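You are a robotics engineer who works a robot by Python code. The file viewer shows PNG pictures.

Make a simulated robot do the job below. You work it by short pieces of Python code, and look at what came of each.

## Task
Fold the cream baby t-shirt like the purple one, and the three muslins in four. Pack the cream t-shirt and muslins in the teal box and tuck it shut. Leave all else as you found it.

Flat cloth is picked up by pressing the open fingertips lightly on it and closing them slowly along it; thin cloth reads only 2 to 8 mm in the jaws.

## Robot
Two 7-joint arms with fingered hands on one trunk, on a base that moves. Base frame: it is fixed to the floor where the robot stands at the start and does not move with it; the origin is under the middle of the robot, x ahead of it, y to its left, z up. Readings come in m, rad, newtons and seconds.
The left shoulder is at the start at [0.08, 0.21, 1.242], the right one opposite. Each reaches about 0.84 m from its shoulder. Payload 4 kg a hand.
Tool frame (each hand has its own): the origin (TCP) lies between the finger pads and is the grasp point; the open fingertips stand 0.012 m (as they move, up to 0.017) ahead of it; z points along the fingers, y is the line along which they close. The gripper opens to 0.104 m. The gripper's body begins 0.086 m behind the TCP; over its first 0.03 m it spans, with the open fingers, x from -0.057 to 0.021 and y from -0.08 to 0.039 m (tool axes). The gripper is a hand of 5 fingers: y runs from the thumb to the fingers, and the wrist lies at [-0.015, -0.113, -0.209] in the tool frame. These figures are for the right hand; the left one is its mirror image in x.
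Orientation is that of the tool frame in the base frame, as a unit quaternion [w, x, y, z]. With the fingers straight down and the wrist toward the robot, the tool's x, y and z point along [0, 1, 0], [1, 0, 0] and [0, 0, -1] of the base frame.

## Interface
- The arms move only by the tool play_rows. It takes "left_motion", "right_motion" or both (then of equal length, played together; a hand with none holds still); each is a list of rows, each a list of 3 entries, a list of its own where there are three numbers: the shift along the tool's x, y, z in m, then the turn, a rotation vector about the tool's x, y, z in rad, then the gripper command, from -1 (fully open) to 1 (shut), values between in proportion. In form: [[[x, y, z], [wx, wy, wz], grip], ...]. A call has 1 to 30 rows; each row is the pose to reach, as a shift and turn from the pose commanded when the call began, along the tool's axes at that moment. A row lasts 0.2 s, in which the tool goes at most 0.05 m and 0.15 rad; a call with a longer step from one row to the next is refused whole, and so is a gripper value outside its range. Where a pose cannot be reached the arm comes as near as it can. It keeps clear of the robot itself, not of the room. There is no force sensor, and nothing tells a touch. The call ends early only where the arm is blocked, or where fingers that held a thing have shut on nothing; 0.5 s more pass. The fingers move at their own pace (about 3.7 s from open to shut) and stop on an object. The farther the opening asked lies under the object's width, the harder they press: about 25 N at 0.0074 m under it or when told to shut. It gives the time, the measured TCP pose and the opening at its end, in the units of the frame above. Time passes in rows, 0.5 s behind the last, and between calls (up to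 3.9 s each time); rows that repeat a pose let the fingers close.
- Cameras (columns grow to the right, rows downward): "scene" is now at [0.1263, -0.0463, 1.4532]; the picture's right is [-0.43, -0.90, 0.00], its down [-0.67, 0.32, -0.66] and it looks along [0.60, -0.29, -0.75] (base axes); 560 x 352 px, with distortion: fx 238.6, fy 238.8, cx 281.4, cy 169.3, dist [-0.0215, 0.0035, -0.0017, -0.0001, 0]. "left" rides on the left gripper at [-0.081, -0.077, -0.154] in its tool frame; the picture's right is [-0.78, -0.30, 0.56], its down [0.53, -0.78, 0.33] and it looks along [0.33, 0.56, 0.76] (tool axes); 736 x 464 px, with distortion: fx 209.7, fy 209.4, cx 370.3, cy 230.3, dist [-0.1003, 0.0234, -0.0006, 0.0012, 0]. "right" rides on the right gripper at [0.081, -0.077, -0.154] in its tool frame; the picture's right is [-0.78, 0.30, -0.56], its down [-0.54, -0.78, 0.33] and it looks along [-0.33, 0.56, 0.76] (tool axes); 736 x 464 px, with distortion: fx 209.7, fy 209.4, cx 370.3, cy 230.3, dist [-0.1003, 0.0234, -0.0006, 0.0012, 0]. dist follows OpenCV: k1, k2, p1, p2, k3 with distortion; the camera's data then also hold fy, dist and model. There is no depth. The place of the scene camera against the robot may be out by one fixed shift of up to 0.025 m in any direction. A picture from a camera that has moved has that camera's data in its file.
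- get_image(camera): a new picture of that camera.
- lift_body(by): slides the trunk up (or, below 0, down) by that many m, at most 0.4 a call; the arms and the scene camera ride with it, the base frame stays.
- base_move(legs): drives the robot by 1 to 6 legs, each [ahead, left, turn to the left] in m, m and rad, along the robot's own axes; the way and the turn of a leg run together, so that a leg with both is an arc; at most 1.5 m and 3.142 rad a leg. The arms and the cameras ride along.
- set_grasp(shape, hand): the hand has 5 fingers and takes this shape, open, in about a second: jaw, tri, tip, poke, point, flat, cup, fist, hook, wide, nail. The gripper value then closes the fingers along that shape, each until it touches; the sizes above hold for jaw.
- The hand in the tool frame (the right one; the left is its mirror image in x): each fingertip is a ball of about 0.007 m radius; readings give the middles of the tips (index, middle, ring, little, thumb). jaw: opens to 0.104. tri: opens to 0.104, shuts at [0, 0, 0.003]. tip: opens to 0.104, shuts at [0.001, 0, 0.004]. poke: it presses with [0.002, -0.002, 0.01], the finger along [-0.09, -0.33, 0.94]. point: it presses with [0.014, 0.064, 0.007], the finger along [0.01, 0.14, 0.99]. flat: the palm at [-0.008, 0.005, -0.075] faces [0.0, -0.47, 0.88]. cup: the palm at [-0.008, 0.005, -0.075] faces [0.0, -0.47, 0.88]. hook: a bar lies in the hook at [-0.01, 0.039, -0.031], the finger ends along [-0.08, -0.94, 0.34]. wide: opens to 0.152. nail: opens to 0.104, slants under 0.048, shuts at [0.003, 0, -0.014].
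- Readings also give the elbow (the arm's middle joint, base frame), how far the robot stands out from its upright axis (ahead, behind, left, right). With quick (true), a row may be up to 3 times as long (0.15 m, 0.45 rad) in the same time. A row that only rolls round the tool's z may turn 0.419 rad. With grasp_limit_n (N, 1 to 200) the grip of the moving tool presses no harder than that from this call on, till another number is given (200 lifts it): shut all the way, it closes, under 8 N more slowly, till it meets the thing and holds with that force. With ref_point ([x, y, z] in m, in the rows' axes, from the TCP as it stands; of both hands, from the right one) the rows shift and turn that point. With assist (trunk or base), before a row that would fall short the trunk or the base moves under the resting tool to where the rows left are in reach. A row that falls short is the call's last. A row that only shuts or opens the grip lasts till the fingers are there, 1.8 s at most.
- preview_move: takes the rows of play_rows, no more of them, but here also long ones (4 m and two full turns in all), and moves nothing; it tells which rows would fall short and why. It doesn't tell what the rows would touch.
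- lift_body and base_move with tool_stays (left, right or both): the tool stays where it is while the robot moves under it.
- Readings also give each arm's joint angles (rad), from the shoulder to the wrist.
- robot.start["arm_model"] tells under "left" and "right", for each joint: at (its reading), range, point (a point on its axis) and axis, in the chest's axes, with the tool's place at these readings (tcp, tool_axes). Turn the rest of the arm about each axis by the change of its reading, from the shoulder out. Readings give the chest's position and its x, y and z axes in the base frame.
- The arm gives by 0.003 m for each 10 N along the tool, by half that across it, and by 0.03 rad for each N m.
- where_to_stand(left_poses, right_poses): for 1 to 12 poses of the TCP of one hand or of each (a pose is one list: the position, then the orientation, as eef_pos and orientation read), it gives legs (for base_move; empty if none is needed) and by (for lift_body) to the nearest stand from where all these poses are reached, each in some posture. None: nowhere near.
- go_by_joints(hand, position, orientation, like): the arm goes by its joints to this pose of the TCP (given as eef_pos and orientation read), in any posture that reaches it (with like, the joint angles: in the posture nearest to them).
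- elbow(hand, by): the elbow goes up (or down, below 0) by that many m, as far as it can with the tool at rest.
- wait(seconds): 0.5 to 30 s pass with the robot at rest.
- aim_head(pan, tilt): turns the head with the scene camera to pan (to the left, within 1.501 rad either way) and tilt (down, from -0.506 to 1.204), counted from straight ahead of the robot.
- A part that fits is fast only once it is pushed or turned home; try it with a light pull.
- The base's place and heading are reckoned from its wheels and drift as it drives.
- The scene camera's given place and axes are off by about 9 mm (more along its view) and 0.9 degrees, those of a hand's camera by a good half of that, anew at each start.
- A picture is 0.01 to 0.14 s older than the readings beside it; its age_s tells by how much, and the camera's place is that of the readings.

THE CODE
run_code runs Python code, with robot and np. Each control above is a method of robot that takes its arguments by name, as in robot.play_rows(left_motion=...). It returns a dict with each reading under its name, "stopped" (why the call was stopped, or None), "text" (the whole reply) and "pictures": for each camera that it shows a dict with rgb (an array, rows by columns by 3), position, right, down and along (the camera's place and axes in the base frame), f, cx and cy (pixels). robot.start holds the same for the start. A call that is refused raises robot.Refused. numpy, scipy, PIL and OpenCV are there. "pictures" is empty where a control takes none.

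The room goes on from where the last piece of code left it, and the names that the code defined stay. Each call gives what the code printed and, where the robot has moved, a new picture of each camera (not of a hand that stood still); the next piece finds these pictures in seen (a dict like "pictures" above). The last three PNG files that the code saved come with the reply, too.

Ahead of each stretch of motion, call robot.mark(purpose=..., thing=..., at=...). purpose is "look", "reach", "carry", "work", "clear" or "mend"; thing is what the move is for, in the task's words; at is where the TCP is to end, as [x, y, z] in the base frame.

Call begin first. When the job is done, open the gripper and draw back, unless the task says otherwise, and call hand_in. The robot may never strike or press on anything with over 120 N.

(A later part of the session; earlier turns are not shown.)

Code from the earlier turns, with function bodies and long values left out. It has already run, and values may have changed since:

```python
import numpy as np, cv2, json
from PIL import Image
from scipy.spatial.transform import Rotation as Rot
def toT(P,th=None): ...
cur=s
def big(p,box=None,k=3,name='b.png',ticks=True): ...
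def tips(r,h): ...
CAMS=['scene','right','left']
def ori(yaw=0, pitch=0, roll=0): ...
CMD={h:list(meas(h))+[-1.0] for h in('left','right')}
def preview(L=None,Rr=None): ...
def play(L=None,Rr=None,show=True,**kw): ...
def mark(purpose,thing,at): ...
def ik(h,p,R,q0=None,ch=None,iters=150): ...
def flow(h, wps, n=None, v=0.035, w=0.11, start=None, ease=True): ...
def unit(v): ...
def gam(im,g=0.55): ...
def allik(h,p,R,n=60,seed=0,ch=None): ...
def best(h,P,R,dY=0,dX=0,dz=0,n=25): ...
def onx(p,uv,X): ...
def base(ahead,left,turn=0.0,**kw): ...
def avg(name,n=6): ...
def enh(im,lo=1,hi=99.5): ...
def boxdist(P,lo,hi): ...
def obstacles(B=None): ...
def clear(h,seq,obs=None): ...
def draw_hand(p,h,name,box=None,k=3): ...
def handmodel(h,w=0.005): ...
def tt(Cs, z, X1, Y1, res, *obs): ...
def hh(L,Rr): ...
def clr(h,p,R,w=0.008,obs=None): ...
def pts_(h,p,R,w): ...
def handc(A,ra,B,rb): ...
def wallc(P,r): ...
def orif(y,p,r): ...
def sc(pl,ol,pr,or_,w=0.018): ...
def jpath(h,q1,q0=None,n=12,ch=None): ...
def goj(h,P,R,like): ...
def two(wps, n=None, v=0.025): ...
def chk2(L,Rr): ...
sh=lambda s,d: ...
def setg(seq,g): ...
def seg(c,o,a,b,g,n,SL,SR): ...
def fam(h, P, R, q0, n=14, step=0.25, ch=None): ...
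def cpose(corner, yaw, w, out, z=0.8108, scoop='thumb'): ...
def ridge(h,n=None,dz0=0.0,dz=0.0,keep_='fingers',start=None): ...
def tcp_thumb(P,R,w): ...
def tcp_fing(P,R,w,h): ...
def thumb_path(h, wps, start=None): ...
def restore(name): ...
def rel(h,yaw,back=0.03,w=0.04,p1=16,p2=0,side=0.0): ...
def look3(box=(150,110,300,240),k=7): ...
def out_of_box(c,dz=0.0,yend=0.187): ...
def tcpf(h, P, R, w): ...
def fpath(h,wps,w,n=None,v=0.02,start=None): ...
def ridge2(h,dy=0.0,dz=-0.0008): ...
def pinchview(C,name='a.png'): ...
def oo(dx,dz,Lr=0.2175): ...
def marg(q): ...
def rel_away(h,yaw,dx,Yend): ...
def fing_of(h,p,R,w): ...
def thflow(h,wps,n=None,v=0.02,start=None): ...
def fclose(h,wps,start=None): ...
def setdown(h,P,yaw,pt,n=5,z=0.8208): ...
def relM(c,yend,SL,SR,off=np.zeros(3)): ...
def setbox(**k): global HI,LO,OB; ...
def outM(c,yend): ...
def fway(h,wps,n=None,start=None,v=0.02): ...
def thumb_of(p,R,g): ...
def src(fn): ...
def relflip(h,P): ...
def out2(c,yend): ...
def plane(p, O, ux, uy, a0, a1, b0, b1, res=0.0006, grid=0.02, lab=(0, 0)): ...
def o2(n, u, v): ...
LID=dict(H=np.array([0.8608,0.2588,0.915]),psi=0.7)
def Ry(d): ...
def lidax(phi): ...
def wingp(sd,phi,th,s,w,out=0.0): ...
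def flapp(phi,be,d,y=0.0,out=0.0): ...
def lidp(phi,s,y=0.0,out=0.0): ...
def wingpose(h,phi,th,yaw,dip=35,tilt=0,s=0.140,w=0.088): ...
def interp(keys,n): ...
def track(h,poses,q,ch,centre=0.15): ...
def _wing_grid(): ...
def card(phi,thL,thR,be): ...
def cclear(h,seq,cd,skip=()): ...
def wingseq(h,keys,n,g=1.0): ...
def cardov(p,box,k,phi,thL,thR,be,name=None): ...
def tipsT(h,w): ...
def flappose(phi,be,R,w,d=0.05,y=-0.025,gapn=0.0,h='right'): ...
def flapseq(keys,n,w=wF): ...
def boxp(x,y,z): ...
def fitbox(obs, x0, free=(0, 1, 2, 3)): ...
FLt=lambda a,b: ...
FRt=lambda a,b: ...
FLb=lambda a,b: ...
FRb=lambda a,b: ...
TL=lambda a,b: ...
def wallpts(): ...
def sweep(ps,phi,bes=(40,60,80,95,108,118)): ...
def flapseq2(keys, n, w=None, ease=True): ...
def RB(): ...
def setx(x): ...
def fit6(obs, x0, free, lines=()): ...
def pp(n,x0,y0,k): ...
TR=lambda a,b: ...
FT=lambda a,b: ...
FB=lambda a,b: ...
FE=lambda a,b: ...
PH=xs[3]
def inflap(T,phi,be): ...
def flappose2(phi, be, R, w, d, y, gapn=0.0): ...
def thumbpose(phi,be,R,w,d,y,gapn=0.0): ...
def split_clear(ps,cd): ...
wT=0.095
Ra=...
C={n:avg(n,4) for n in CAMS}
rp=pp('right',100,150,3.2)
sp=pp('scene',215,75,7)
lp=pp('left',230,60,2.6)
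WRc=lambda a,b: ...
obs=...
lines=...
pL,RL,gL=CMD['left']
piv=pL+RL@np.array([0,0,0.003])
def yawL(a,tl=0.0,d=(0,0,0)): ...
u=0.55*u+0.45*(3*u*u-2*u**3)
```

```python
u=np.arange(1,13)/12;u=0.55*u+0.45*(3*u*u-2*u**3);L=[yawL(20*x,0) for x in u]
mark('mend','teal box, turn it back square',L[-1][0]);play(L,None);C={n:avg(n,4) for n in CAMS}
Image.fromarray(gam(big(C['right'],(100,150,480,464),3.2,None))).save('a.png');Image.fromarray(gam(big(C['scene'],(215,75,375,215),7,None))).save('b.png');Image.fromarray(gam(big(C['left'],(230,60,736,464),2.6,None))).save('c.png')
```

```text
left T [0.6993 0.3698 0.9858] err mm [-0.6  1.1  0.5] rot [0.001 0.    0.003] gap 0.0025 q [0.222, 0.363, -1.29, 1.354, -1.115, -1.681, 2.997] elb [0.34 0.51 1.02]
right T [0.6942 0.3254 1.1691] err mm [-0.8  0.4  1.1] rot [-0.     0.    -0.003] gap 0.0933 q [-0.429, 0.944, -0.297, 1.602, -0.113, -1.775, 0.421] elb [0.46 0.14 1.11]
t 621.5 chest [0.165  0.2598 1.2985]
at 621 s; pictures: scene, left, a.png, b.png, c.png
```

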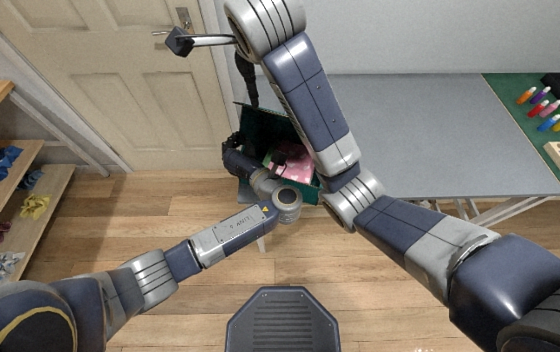

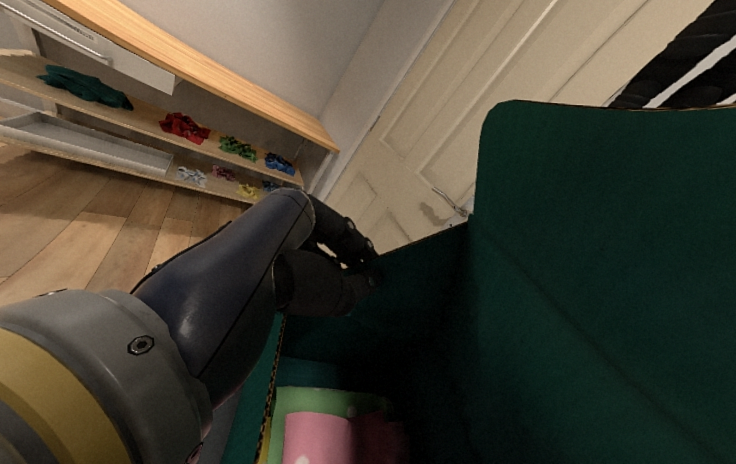

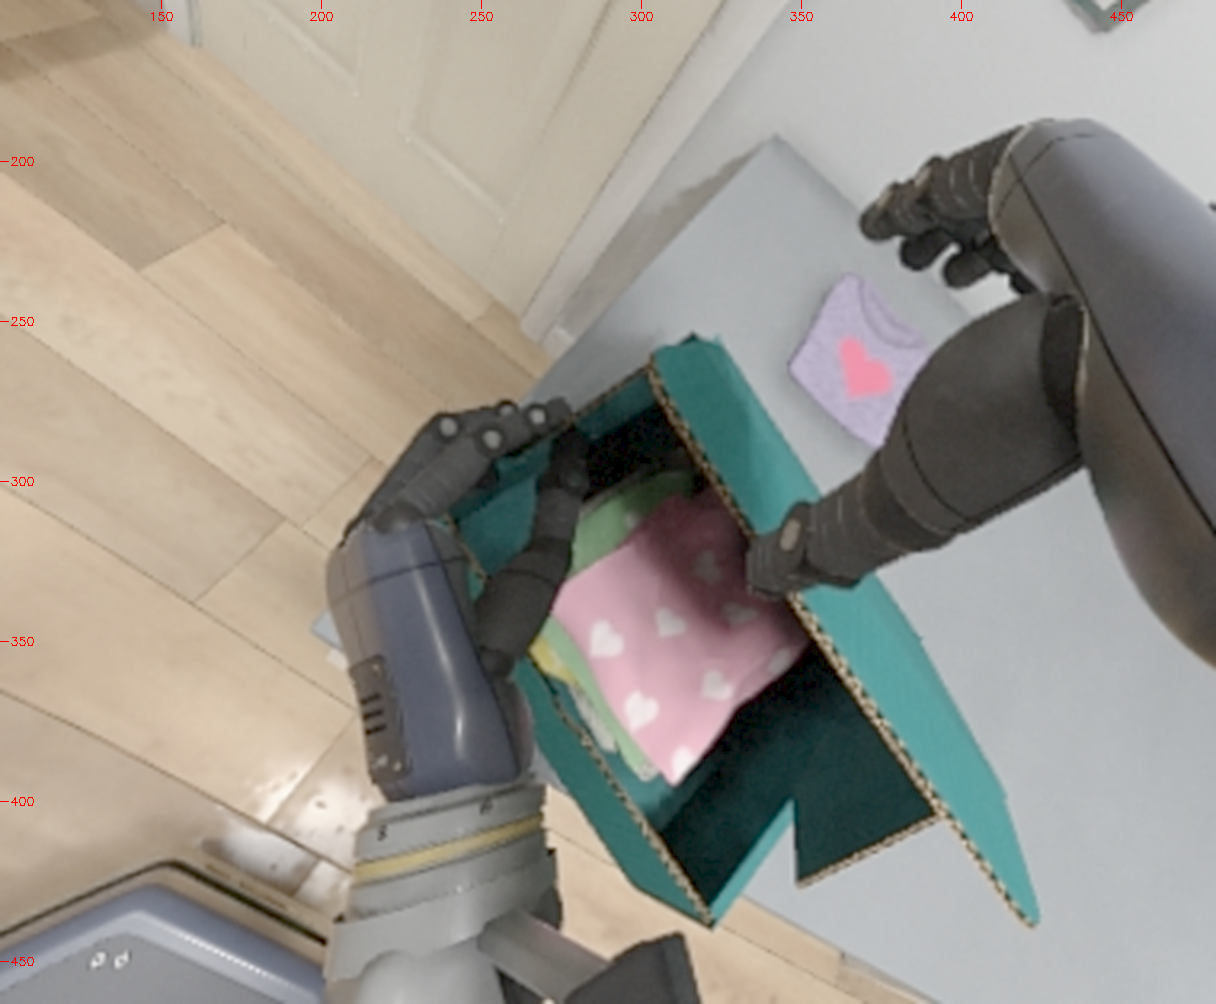

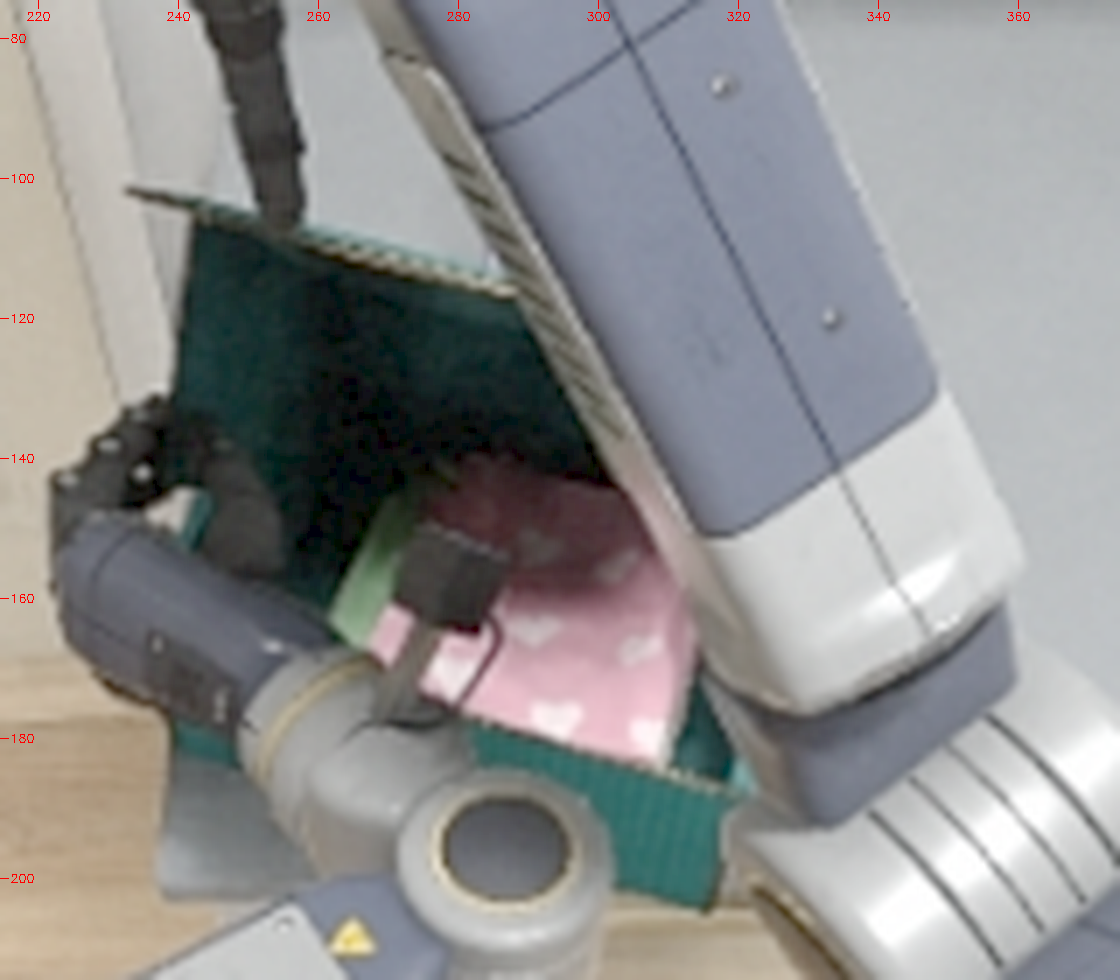

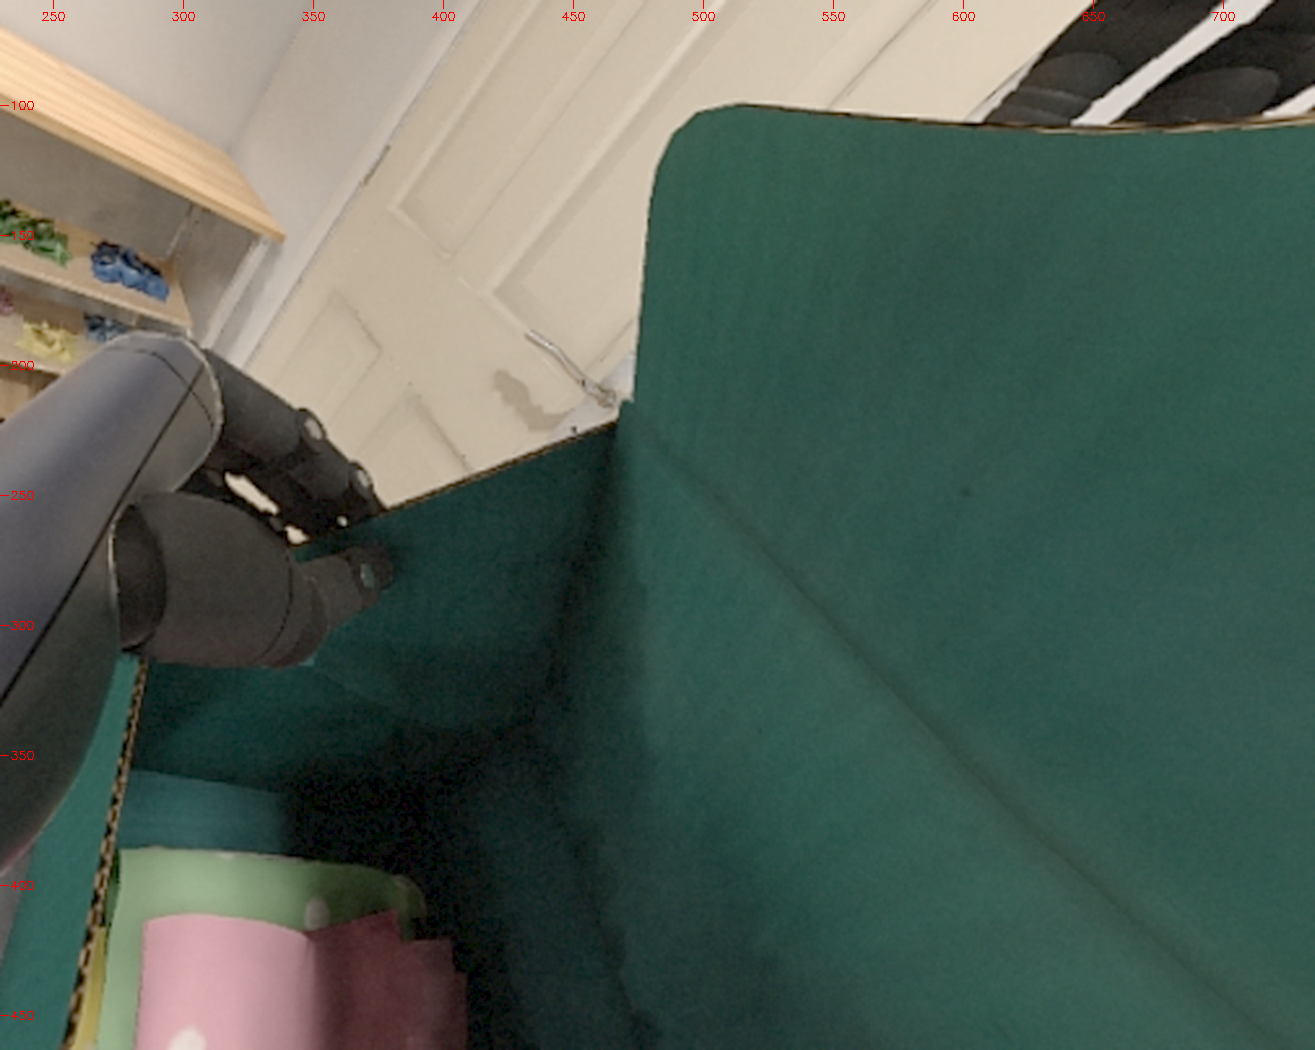

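```python
rp=pp('right',100,150,3.2);sp=pp('scene',215,75,7);lp=pp('left',230,60,2.6)
obs=[(rp(712,927),FRt),(rp(635,885),FRb),(sp(711,912),FRb),(lp(626,400),TL),(rp(693,335),TL),(rp(799,887),WRc)]
lines=[((lp(75,1020)),FT),(lp(140,690),FT),(sp(700,789),FT),(sp(240,222),FE),(sp(490,284),FE),(lp(830,112),FE),(lp(1280,121),FE),(rp(698,455),FE),(rp(925,788),FE)]
x4=fit6(obs,[0.812,0.206,-20,39,7,0.915,0,0],range(5),lines);PH=x4[3]
print(sweep(CMD['left'],PH,(60,80,95,108,118,125)),cclear('left',[CMD['left']],{'w':wallpts()}))
for yf in(5,18):
  for yy in(0.04,0.065):
    s=''
    for be,pt in((7,8),(45,12),(80,15),(100,16),(122,17)):
        ps=thumbpose(PH,be,ori(yf,pt),wT,0.064,yy);c_=split_clear(ps,card(PH,90,88,be));s+=' | %s %s %s'%(hh(None,[ps])[0],c_['flap'][0::2],c_['lid'][0])
    print(yf,yy,s)
```

```text
[  0.8111   0.2087 -19.4145  37.9414   7.3267   0.915    0.       0.    ] [[0.0, 1.7], [-0.7, 1.2], [-0.1, 0.7], [-1.2, -0.2], [-0.8, -0.4], [0.6, 0.1], [-2.3, 0.0], [-2.6, 0.0], [0.5, 0.0], [-0.1, 0.0], [-0.1, 0.0], [-2.5, 0.0], [-2.0, 0.0], [1.5, 0.0], [1.6, 0.0]]
[9, 0.023, 0.016, 0.011, 0.007, 0.008] {'w': (0.025, 0)}
5 0.04  | 0.086 [78, 1] 79 | 0.055 [42, 4] 42 | 0.044 [25, 5] 21 | 0.032 [35, 5] 19 | 0.024 [29, 4] 25
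5 0.065  | 0.101 [78, 1] 79 | 0.073 [42, 4] 42 | 0.04 [26, 5] 21 | 0.026 [35, 5] 19 | 0.021 [29, 4] 25
18 0.04  | 0.086 [69, 2] 70 | 0.055 [34, 4] 34 | 0.044 [12, 5] 11 | 0.034 [21, 4] 8 | 0.027 [28, 3] 15
18 0.065  | 0.101 [72, 2] 72 | 0.073 [40, 4] 38 | 0.04 [22, 5] 17 | 0.026 [30, 4] 15 | 0.021 [29, 3] 20
at 621 s; pictures: none, as the robot has not moved
```

```python
def thumbseq(keys,n,ease=True,start=None):
    # keys: phi, beta, yaw, pitch, w, d, y, gap
    K=np.array(keys,float);u=np.arange(1,n+1)/n
    if ease: u=0.55*u+0.45*(3*u*u-2*u**3)
    fp=lambda k:thumbpose(k[0],k[1],ori(k[2],k[3]),k[4],k[5],k[6],k[7])
    t=np.concatenate([[0],np.cumsum(np.maximum(np.linalg.norm(np.diff([fp(k)[0] for k in K],axis=0),axis=1),1e-4))])
    return [fp([np.interp(x*t[-1],t,K[:,j]) for j in range(K.shape[1])]) for x in u]
kT=[(PH,7.3,8,8,wT,0.062,0.06,0.004),(PH,20,8,10,wT,0.062,0.06,0),(PH,35,8,11,wT,0.062,0.06,0),(PH,50,8,13,wT,0.062,0.06,0),(PH,65,8,14,wT,0.062,0.06,0)]
s0=thumbseq([kT[0],kT[0]],1)[0]
Ra=flow('right',[(s0[0]+[0.001,0,0.016],s0[1],None),(s0[0],None,None)],n=6);Rb=thumbseq(kT,11)
t=preview(None,Ra+Rb);print(hh(None,Ra+Rb),[split_clear(ps,card(PH,90,88,7.3))['flap'] for ps in Ra])
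if 'every row is in reach' in t:
    mark('work','teal box, fold the tuck flap down',Rb[-1][0]);play(None,Ra+Rb);C={n:avg(n,4) for n in CAMS}
    cardov(C['right'],(100,150,480,464),3.2,PH,90,88,65,'a.png');cardov(C['scene'],(215,75,375,215),7,PH,90,88,65,'b.png');cardov(C['left'],(230,60,736,464),2.6,PH,90,88,65,'c.png');print(cur['right_fingertips'])
```

```text
right max step [0.014 0.021] rows 17
every row is in reach
right fingertips at the last pose, as now bent (base frame): [[0.835, 0.034, 1.094], [0.831, 0.017, 1.094], [0.826, 0.001, 1.098], [0.818, -0.013, 1.114], [0.729, 0.053, 1.068]]
(0.055, 16) [[83, 19, 24], [90, 17, 22], [94, 18, 21], [93, 16, 18], [87, 11, 12], [80, 4, 6]]
left T [0.6993 0.3702 0.9857] err mm [-0.6  1.4  0.4] rot [ 0.003 -0.003  0.002] gap 0.0012 q [0.225, 0.361, -1.292, 1.354, -1.117, -1.681, 2.998] elb [0.34 0.51 1.02]
right T [0.7072 0.3344 1.0866] err mm [-0.9  0.1  2.9] rot [ 0.007  0.001 -0.   ] gap 0.0911 q [-0.433, 0.728, -0.353, 1.573, -0.255, -1.524, 0.56] elb [0.41 0.12 1.06]
t 625.3 chest [0.1651 0.26   1.2985]
[[0.0053, 0.0544, 0.0039], [-0.0104, 0.0548, 0.0046], [-0.0272, 0.0543, 0.0001], [-0.0427, 0.0546, -0.017], [0.001, -0.0547, 0.0018]]
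at 625 s; pictures: scene, right, a.png, b.png, c.png
```

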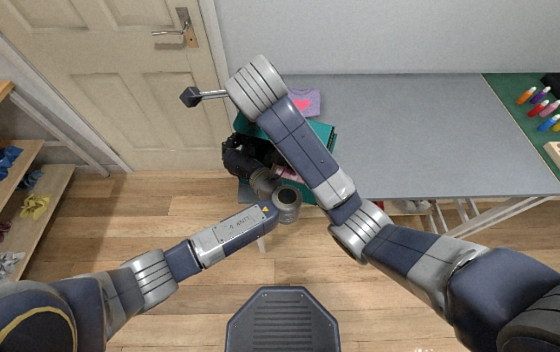

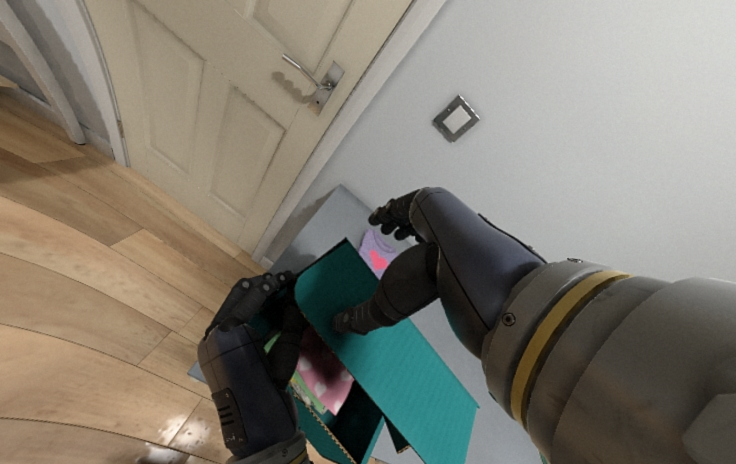

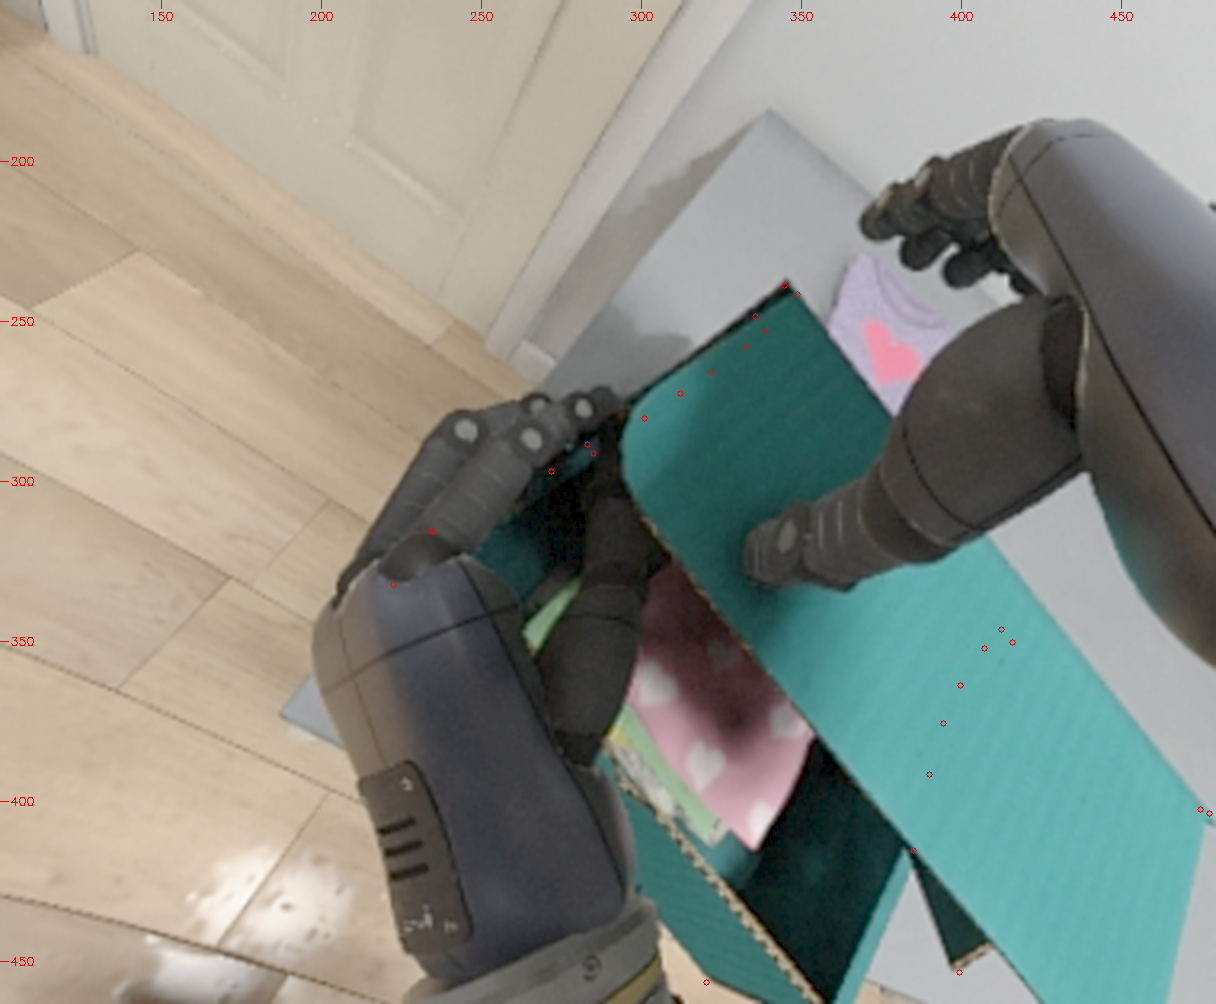

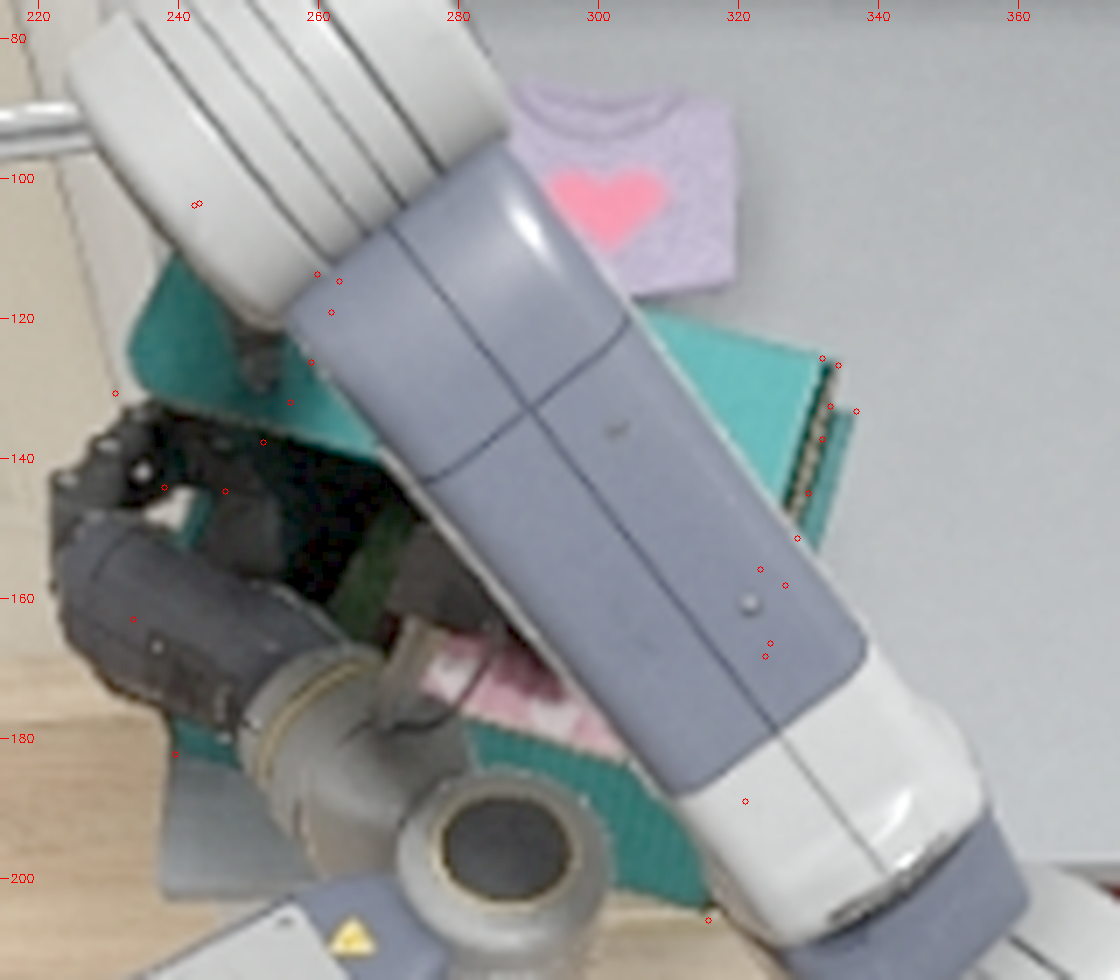

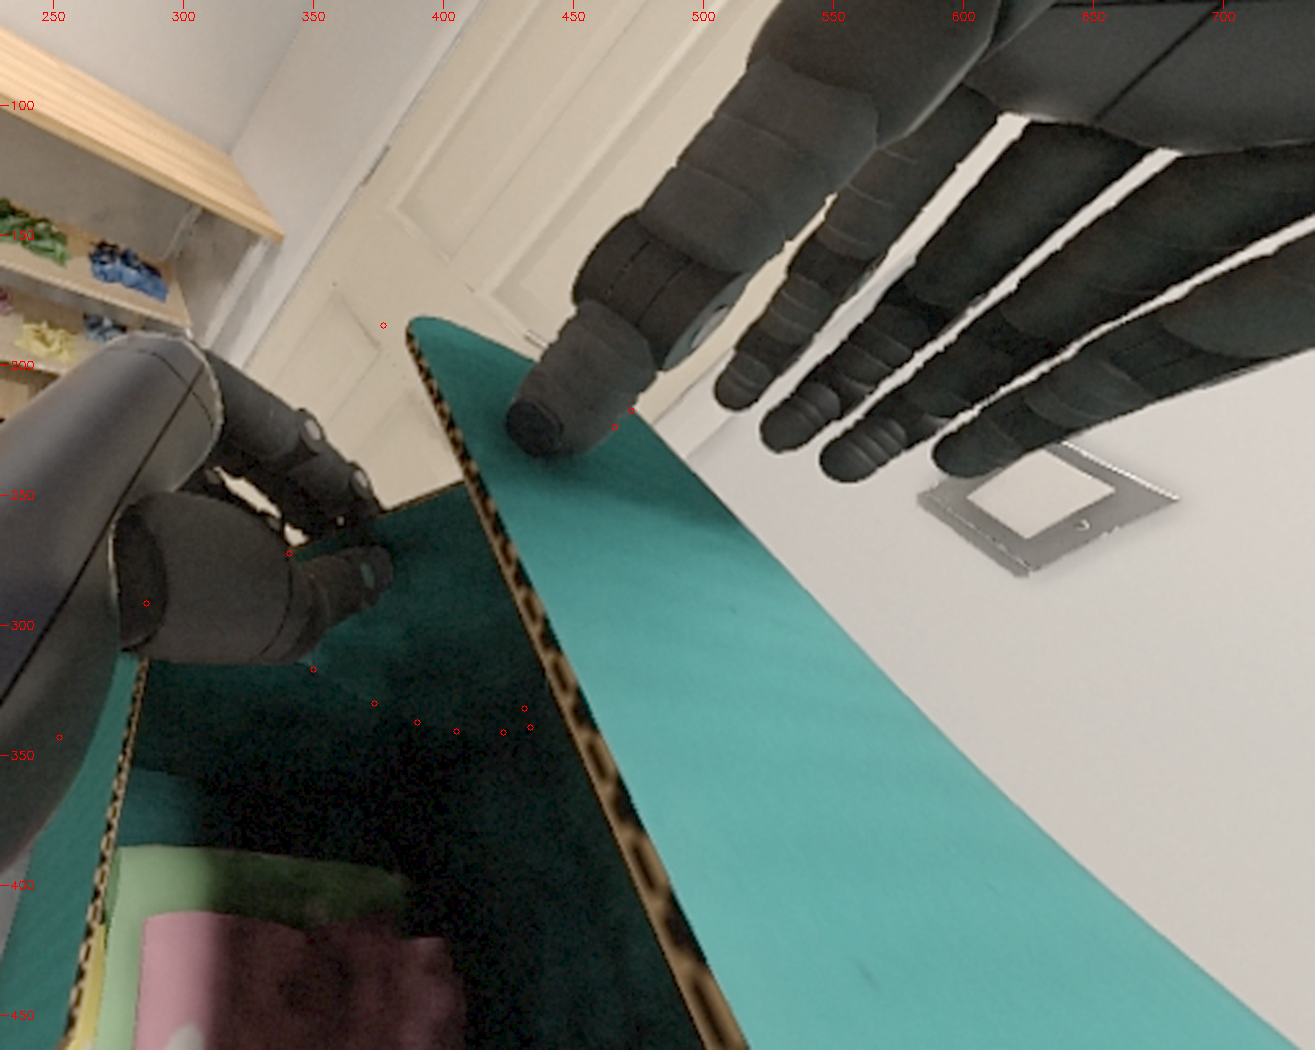

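```python
from scipy.optimize import brentq
def wedge(phi,be,ryaw,w,d,y,gapl=0.0,gapn=0.0):
    O=lidp(phi,0);no=lidp(phi,0,0,1)-O
    def fpose(pt): return thumbpose(phi,be,RB()@ori(ryaw,pt),w,d,y,gapn)
    def g_(pt): p,R,_=fpose(pt);return ((p+tipsT('right',w)@R.T-O)@no).min()-0.0085-gapl
    pt=brentq(g_,-40,70);return fpose(pt),pt
for phi in(PH,50,60,66,72):
    for w in(0.066,):
        ps,pt=wedge(phi,107,22,w,0.053,0.058);q,e,pts=ik('right',ps[0],ps[1]);c_=split_clear(ps,card(phi,90,88,107))
        tip=RB().T@(flapp(phi,107,0.078,0,0.0015)-LID['H'])
        print(round(phi),w,round(pt,1),ps[0].round(3),hh(None,[ps])[0],marg(q) if e<1e-3 else 'X',c_,cclear('right',[ps],{'w':wallpts()}),'tip',tip.round(4))
psW,ptW=wedge(PH,107,22,0.066,0.053,0.058,gapl=0.001)
kT2=[(PH,65,8,14,wT,0.062,0.06,0),(PH,80,7,12,0.09,0.060,0.06,0),(PH,95,5,6,0.08,0.056,0.059,0),(PH,107,22+LID['psi'],ptW,0.066,0.053,0.058,0)]
Rb=thumbseq(kT2,12);t=preview(None,Rb);print(hh(None,Rb));print([split_clear(ps,card(PH,90,88,107))['lid'][0] for ps in Rb])
```

```text
38 0.066 6.0 [0.719 0.319 1.042] 0.035 0.48 {'flap': [29, 0, 5], 'lid': [0, 45, 29]} {} tip [-0.1693 -0.      0.0951]
50 0.066 16.4 [0.697 0.326 1.013] -0.002 0.65 {'flap': [31, 0, 5], 'lid': [0, 45, 26]} {} tip [-0.1854 -0.      0.0577]
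60 0.066 24.8 [0.683 0.329 0.985] -0.022 0.82 {'flap': [33, 0, 5], 'lid': [0, 45, 24]} {} tip [-0.1926  0.      0.0246]
66 0.066 29.8 [0.677 0.331 0.968] -0.025 0.92 {'flap': [32, 0, 5], 'lid': [0, 45, 23]} {'w': (0.022, 0)} tip [-0.1942  0.      0.0043]
72 0.066 34.8 [0.673 0.331 0.95 ] -0.049 1.01 {'flap': [31, 0, 4], 'lid': [0, 45, 22]} {'w': (0.001, 0)} tip [-0.1935  0.     -0.016 ]
right max step [0.005 0.027] rows 12
every row is in reach
right fingertips at the last pose, as now bent (base frame): [[0.838, 0.01, 1.046], [0.833, -0.006, 1.046], [0.827, -0.022, 1.051], [0.819, -0.035, 1.067], [0.735, 0.041, 1.035]]
(0.035, 10)
[25, 23, 21, 19, 17, 14, 11, 8, 6, 4, 2, 1]
at 625 s; pictures: scene
```

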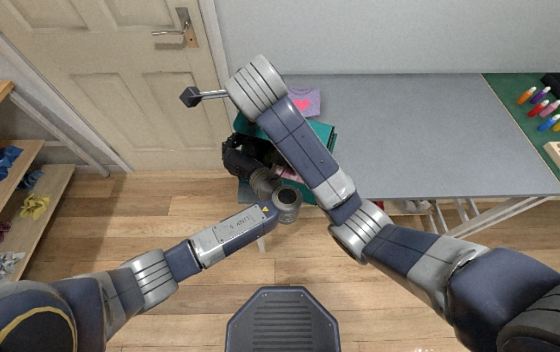

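```python
BE=111
psW,ptW=wedge(PH,BE,22,0.066,0.053,0.058,gapl=0.001)
kT2=[(PH,65,8,14,wT,0.062,0.06,0),(PH,80,7,12,0.09,0.060,0.06,0),(PH,96,5,9,0.08,0.056,0.059,0),(PH,BE,22+LID['psi'],ptW,0.066,0.053,0.058,0)]
Rb=thumbseq(kT2,12);print(ptW,hh(None,Rb))
play(None,Rb);C={n:avg(n,4) for n in CAMS}
cardov(C['right'],(150,150,530,464),3.2,PH,90,88,BE,'a.png');cardov(C['scene'],(215,75,375,215),7,PH,90,88,BE,'b.png');cardov(C['left'],(230,60,736,464),2.6,PH,90,88,BE,'c.png');print(cur['right_fingertips'])
```

```text
6.466694879377879 (0.034, 9)
left T [0.7001 0.3704 0.986 ] err mm [0.2 1.7 0.7] rot [-0.    -0.003  0.002] gap 0.0012 q [0.222, 0.365, -1.288, 1.353, -1.115, -1.681, 2.998] elb [0.34 0.51 1.02]
right T [0.7194 0.3198 1.0423] err mm [-1.9  2.2  2.7] rot [ 0.002  0.001 -0.006] gap 0.0732 q [-0.426, 0.733, -0.312, 1.438, -0.237, -1.527, 0.609] elb [0.41 0.12 1.06]
t 628.2 chest [0.1652 0.2601 1.2984]
[[0.0065, 0.0428, 0.0035], [-0.0115, 0.044, 0.0045], [-0.0275, 0.0408, 0.0005], [-0.0426, 0.0426, -0.0133], [0.0013, -0.0414, 0.005]]
at 628 s; pictures: scene, right, a.png, b.png, c.png
```

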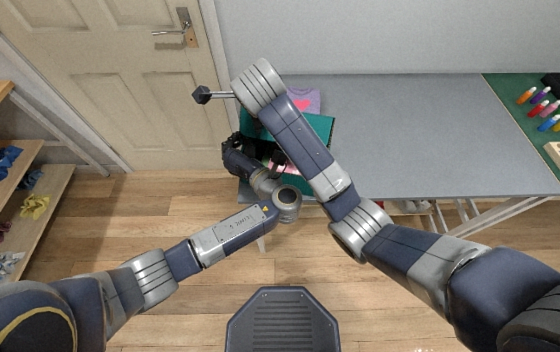

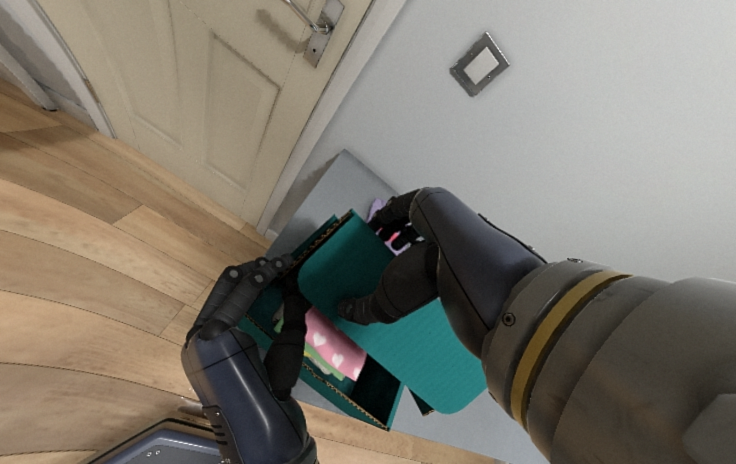

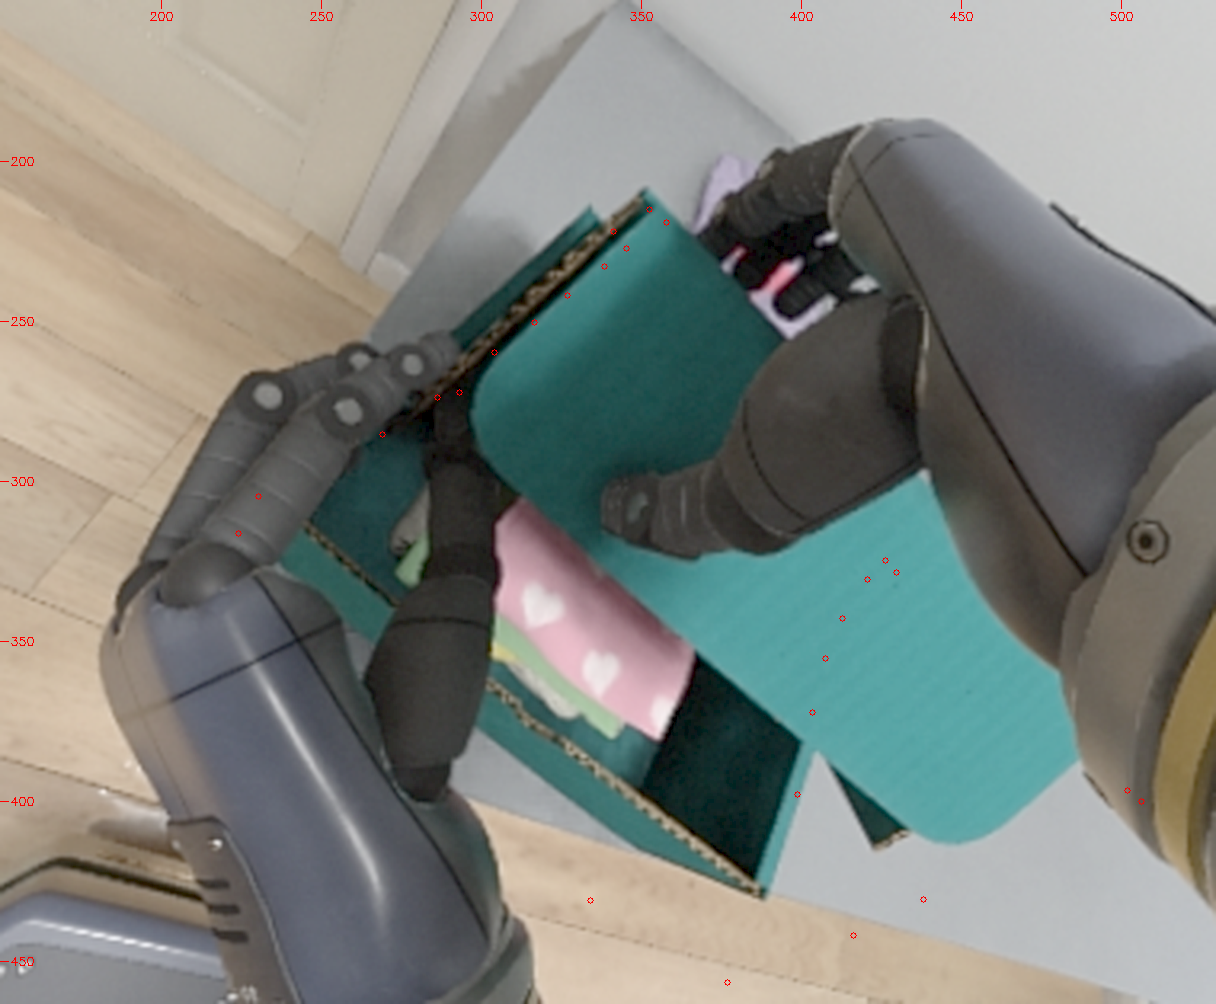

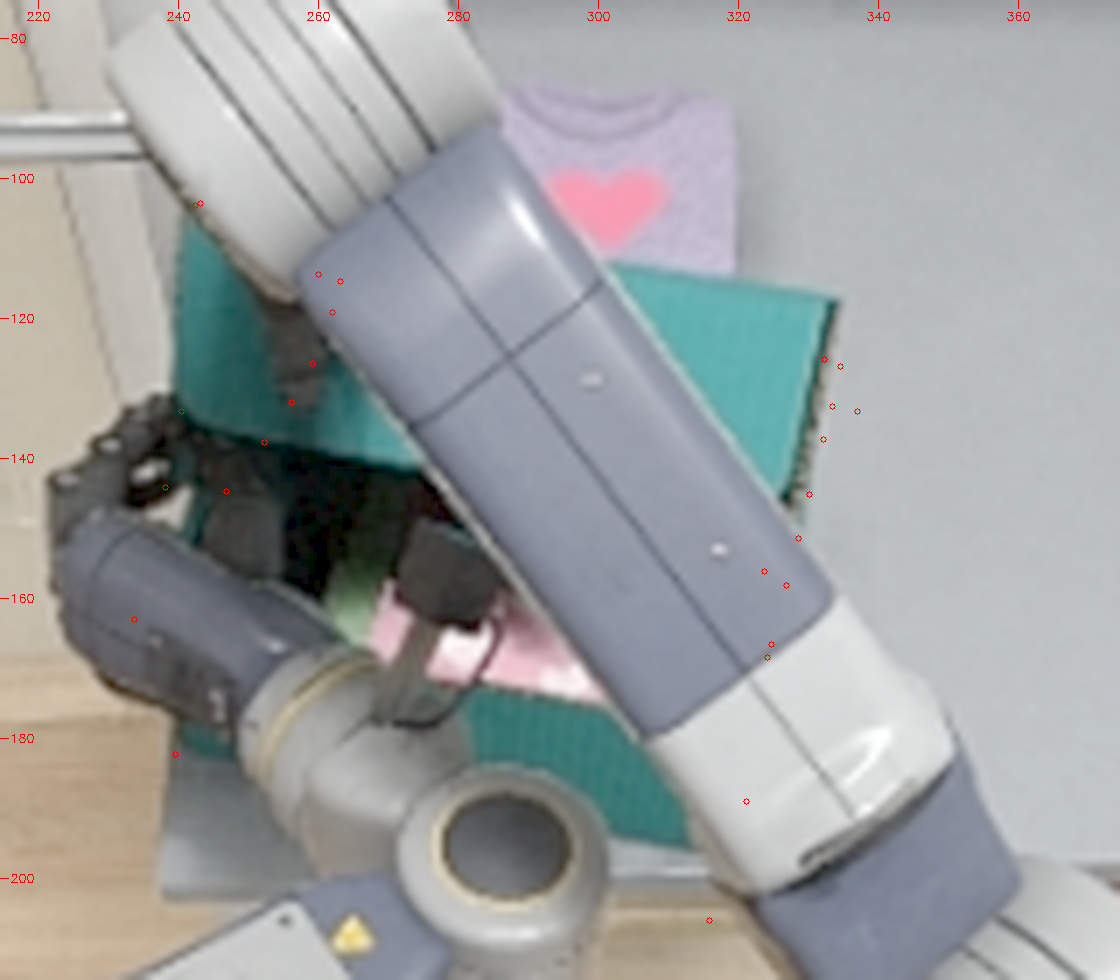

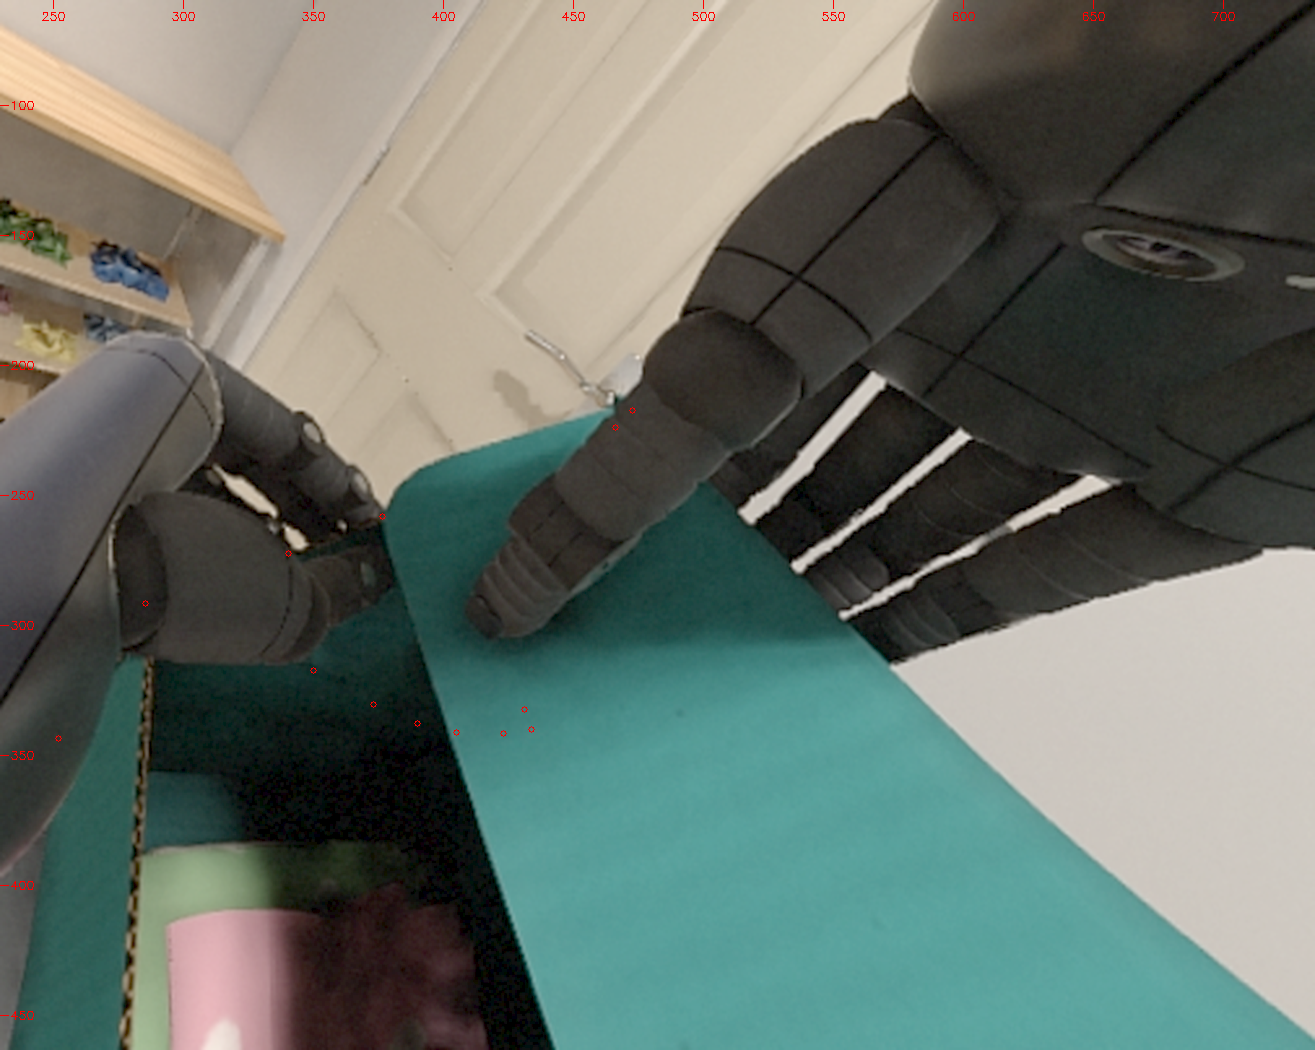

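```python
rp=pp('right',150,150,3.2);sp=pp('scene',215,75,7);lp=pp('left',230,60,2.6)
CR=lambda a,b:(flapp(a,b,0.0,0.09,0.001),flapp(a,b,0.0,-0.09,0.001));FEo=lambda a,b:(flapp(a,b,0.078,0.09,0.0015),flapp(a,b,0.078,-0.09,0.0015))
obs=[(rp(765,898),FRt),(rp(637,845),FRb),(rp(645,187),TL),(lp(616,398),TL),(sp(841,299),TR),(rp(875,850),WRc),(rp(590,206),lambda a,b:boxp(0.001,0.1285,0.0005))]
lines=[((lp(126,1020)),FT),(lp(148,690),FT),(sp(480,686),FT),(rp(315,535),FT),(sp(660,844),FB),(sp(240,435),FEo),(sp(410,468),FEo),(lp(415,645),FEo),(lp(548,1030),FEo),(rp(520,497),FEo),(rp(800,736),FEo),(lp(1280,1022),CR)]
x6=fit6(obs,[0.835,0.22,-11,38,95,0.915,0,0],range(8),lines)
x4=fit6(obs,[0.835,0.22,-11,38,95,0.915,0,0],range(5),lines);print([boxp(x,y,-0.114).round(3) for x in(-0.2045,0) for y in(0.1285,-0.1285)],boxp(-0.102,0,0))
T=toT(tips(cur,'right'));print(inflap(T[4:],x4[3],x4[4]));O=lidp(x4[3],0);no=lidp(x4[3],0,0,1)-O;a_=lidp(x4[3],1)-O;print([(round(float((t_-O)@no),4),round(float((t_-O)@a_),4),round(float((t_-O)@RB()[:,1]),3)) for t_ in T[:4]])
```

```text
[  0.8316   0.2214 -13.0335  38.4278  97.732    0.916   -0.0619  -0.3991] [[0.4, 0.9], [-1.2, -0.2], [-1.5, 2.1], [-0.9, -0.5], [-0.1, 0.8], [0.4, -0.6], [1.6, -0.5], [0.0, 0.0], [-0.7, 0.0], [0.8, 0.0], [0.0, 0.0], [-0.0, 0.0], [0.2, 0.0], [0.6, 0.0], [2.2, 0.0], [0.0, 0.0], [0.6, 0.0], [-0.2, 0.0], [-0.9, 0.0]]
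[  0.8315   0.2218 -12.9607  38.5738  97.5713   0.915    0.       0.    ] [[0.5, 0.9], [-1.4, 0.2], [-1.4, 2.0], [-0.9, -0.1], [-0.1, 0.8], [0.3, -0.9], [1.1, -0.3], [-0.0, 0.0], [-0.9, 0.0], [0.9, 0.0], [-0.1, 0.0], [-0.2, 0.0], [0.2, 0.0], [0.6, 0.0], [2.3, 0.0], [0.2, 0.0], [0.7, 0.0], [-0.0, 0.0], [-1.5, 0.0]]
[array([0.661, 0.393, 0.801]), array([0.603, 0.142, 0.801]), array([0.86 , 0.347, 0.801]), array([0.803, 0.097, 0.801])] [0.7321 0.2446 0.915 ]
[(0.0059, 0.0597, 0.0606)]
[(0.0085, 0.1577, 0.088), (0.0128, 0.1531, 0.072), (0.0157, 0.1554, 0.055), (0.0278, 0.1635, 0.041)]
at 628 s; pictures: none, as the robot has not moved
```

```python
xs=x4.copy();PH=xs[3];pivL=np.array([0.7025,0.3705])
def xrot(x,psi):
    a=np.radians(psi-x[2]);M=np.array([[np.cos(a),-np.sin(a)],[np.sin(a),np.cos(a)]]);y=x.copy();y[:2]=pivL+M@(x[:2]-pivL);y[2]=psi;return y
def wedgeseq(keys,n,x0,ease=True):
    # keys: psi, phi, beta, relative yaw, w, d, y, gap to the lid
    K=np.array(keys,float);u=np.arange(1,n+1)/n
    if ease: u=0.55*u+0.45*(3*u*u-2*u**3)
    t=np.linspace(0,1,len(K));out=[];pts_3=[]
    for v in u:
        k=[np.interp(v,t,K[:,j]) for j in range(K.shape[1])];setx(xrot(x0,k[0]));ps,pt=wedge(k[1],k[2],k[3],k[4],k[5],k[6],gapl=k[7]);out.append(ps);pts_3.append(round(pt,1))
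    print('pitch',pts_3[0],pts_3[-1]);return out
k0=(xs[2],PH,104,15.5,0.066,0.0585,0.059,-0.003)
s_=wedgeseq([k0,k0],1,xs)[0];print(((s_[0]-CMD['right'][0])*1000).round(1),np.degrees(Rot.from_matrix(CMD['right'][1].T@s_[1]).as_rotvec()).round(1))
k1=(-3,PH,114,12,0.058,0.056,0.059,-0.002)
Rb=wedgeseq([k0,k1],10,xs);t=preview(None,Rb);print(hh(None,Rb),Rb[-1][0],(Rb[-1][0]-CMD['right'][0]).round(4),split_clear(Rb[-1],card(PH,90,88,110)),sweep(CMD['left'],PH,(100,108,114)),boxp(-0.102,0,0))
O=lidp(PH,0);no=lidp(PH,0,0,1)-O;a_=lidp(PH,1)-O;print([(round(float((t_-O)@no),4),round(float((t_-O)@a_),4),round(float((t_-O)@RB()[:,1]),3)) for t_ in Rb[-1][0]+tipsT('right',0.058)@Rb[-1][1].T])
```

```text
pitch 6.4 6.4
[ 0.2  0.9 -1.7] [ 0.1 -0.   0. ]
Traceback (most recent call last):
  File "code282", line 15, in <module>
    Rb=wedgeseq([k0,k1],10,xs);t=preview(None,Rb);print(hh(None,Rb),Rb[-1][0],(Rb[-1][0]-CMD['right'][0]).round(4),split_clear(Rb[-1],card(PH,90,88,110)),sweep(CMD['left'],PH,(100,108,114)),boxp(-0.102,0,0))
  File "code282", line 10, in wedgeseq
    k=[np.interp(v,t,K[:,j]) for j in range(K.shape[1])];setx(xrot(x0,k[0]));ps,pt=wedge(k[1],k[2],k[3],k[4],k[5],k[6],gapl=k[7]);out.append(ps);pts_3.append(round(pt,1))
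                                                                                   ~~~~~^^^^^^^^^^^^^^^^^^^^^^^^^^^^^^^^^^^^^^^^^
  File "code279", line 6, in wedge
    pt=brentq(g_,-40,70);return fpose(pt),pt
ValueError: f(a) and f(b) must have different signs
at 628 s; pictures: none, as the robot has not moved
```

```python
def wedge(phi,be,ryaw,w,d,y,gapl=0.0,gapn=0.0):
    O=lidp(phi,0);no=lidp(phi,0,0,1)-O
    def fpose(pt): return thumbpose(phi,be,RB()@ori(ryaw,pt),w,d,y,gapn)
    def g_(pt): p,R,_=fpose(pt);return ((p+tipsT('right',w)@R.T-O)@no).min()-0.0085-gapl
    pt=brentq(g_,phi-80,phi);return fpose(pt),pt
k1=(-3,PH,114,12,0.060,0.056,0.059,-0.002)
Rb=wedgeseq([k0,k1],10,xs);t=preview(None,Rb);print(hh(None,Rb),Rb[-1][0],(Rb[-1][0]-CMD['right'][0]).round(4),split_clear(Rb[-1],card(PH,90,88,110)),sweep(CMD['left'],PH,(100,108,114)),boxp(-0.102,0,0))
O=lidp(PH,0);no=lidp(PH,0,0,1)-O;a_=lidp(PH,1)-O;print([(round(float((t_-O)@no),4),round(float((t_-O)@a_),4),round(float((t_-O)@RB()[:,1]),3)) for t_ in Rb[-1][0]+tipsT('right',0.060)@Rb[-1][1].T])
```

```text
pitch 6.5 7.2
right max step [0.003 0.014] rows 10
every row is in reach
right fingertips at the last pose, as now bent (base frame): [[0.846, 0.012, 1.036], [0.843, -0.005, 1.036], [0.836, -0.019, 1.04], [0.832, -0.035, 1.053], [0.763, 0.026, 1.025]]
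(0.033, 0) [0.7366 0.3193 1.0336] [ 0.0153  0.0016 -0.006 ] {'flap': [29, -3, 1], 'lid': [-2, 47, 26]} [0.017, 0.011, 0.008] [0.7534 0.2516 0.915 ]
[(0.0065, 0.1481, 0.08), (0.009, 0.1454, 0.064), (0.0147, 0.1461, 0.047)]
at 628 s; pictures: scene
```

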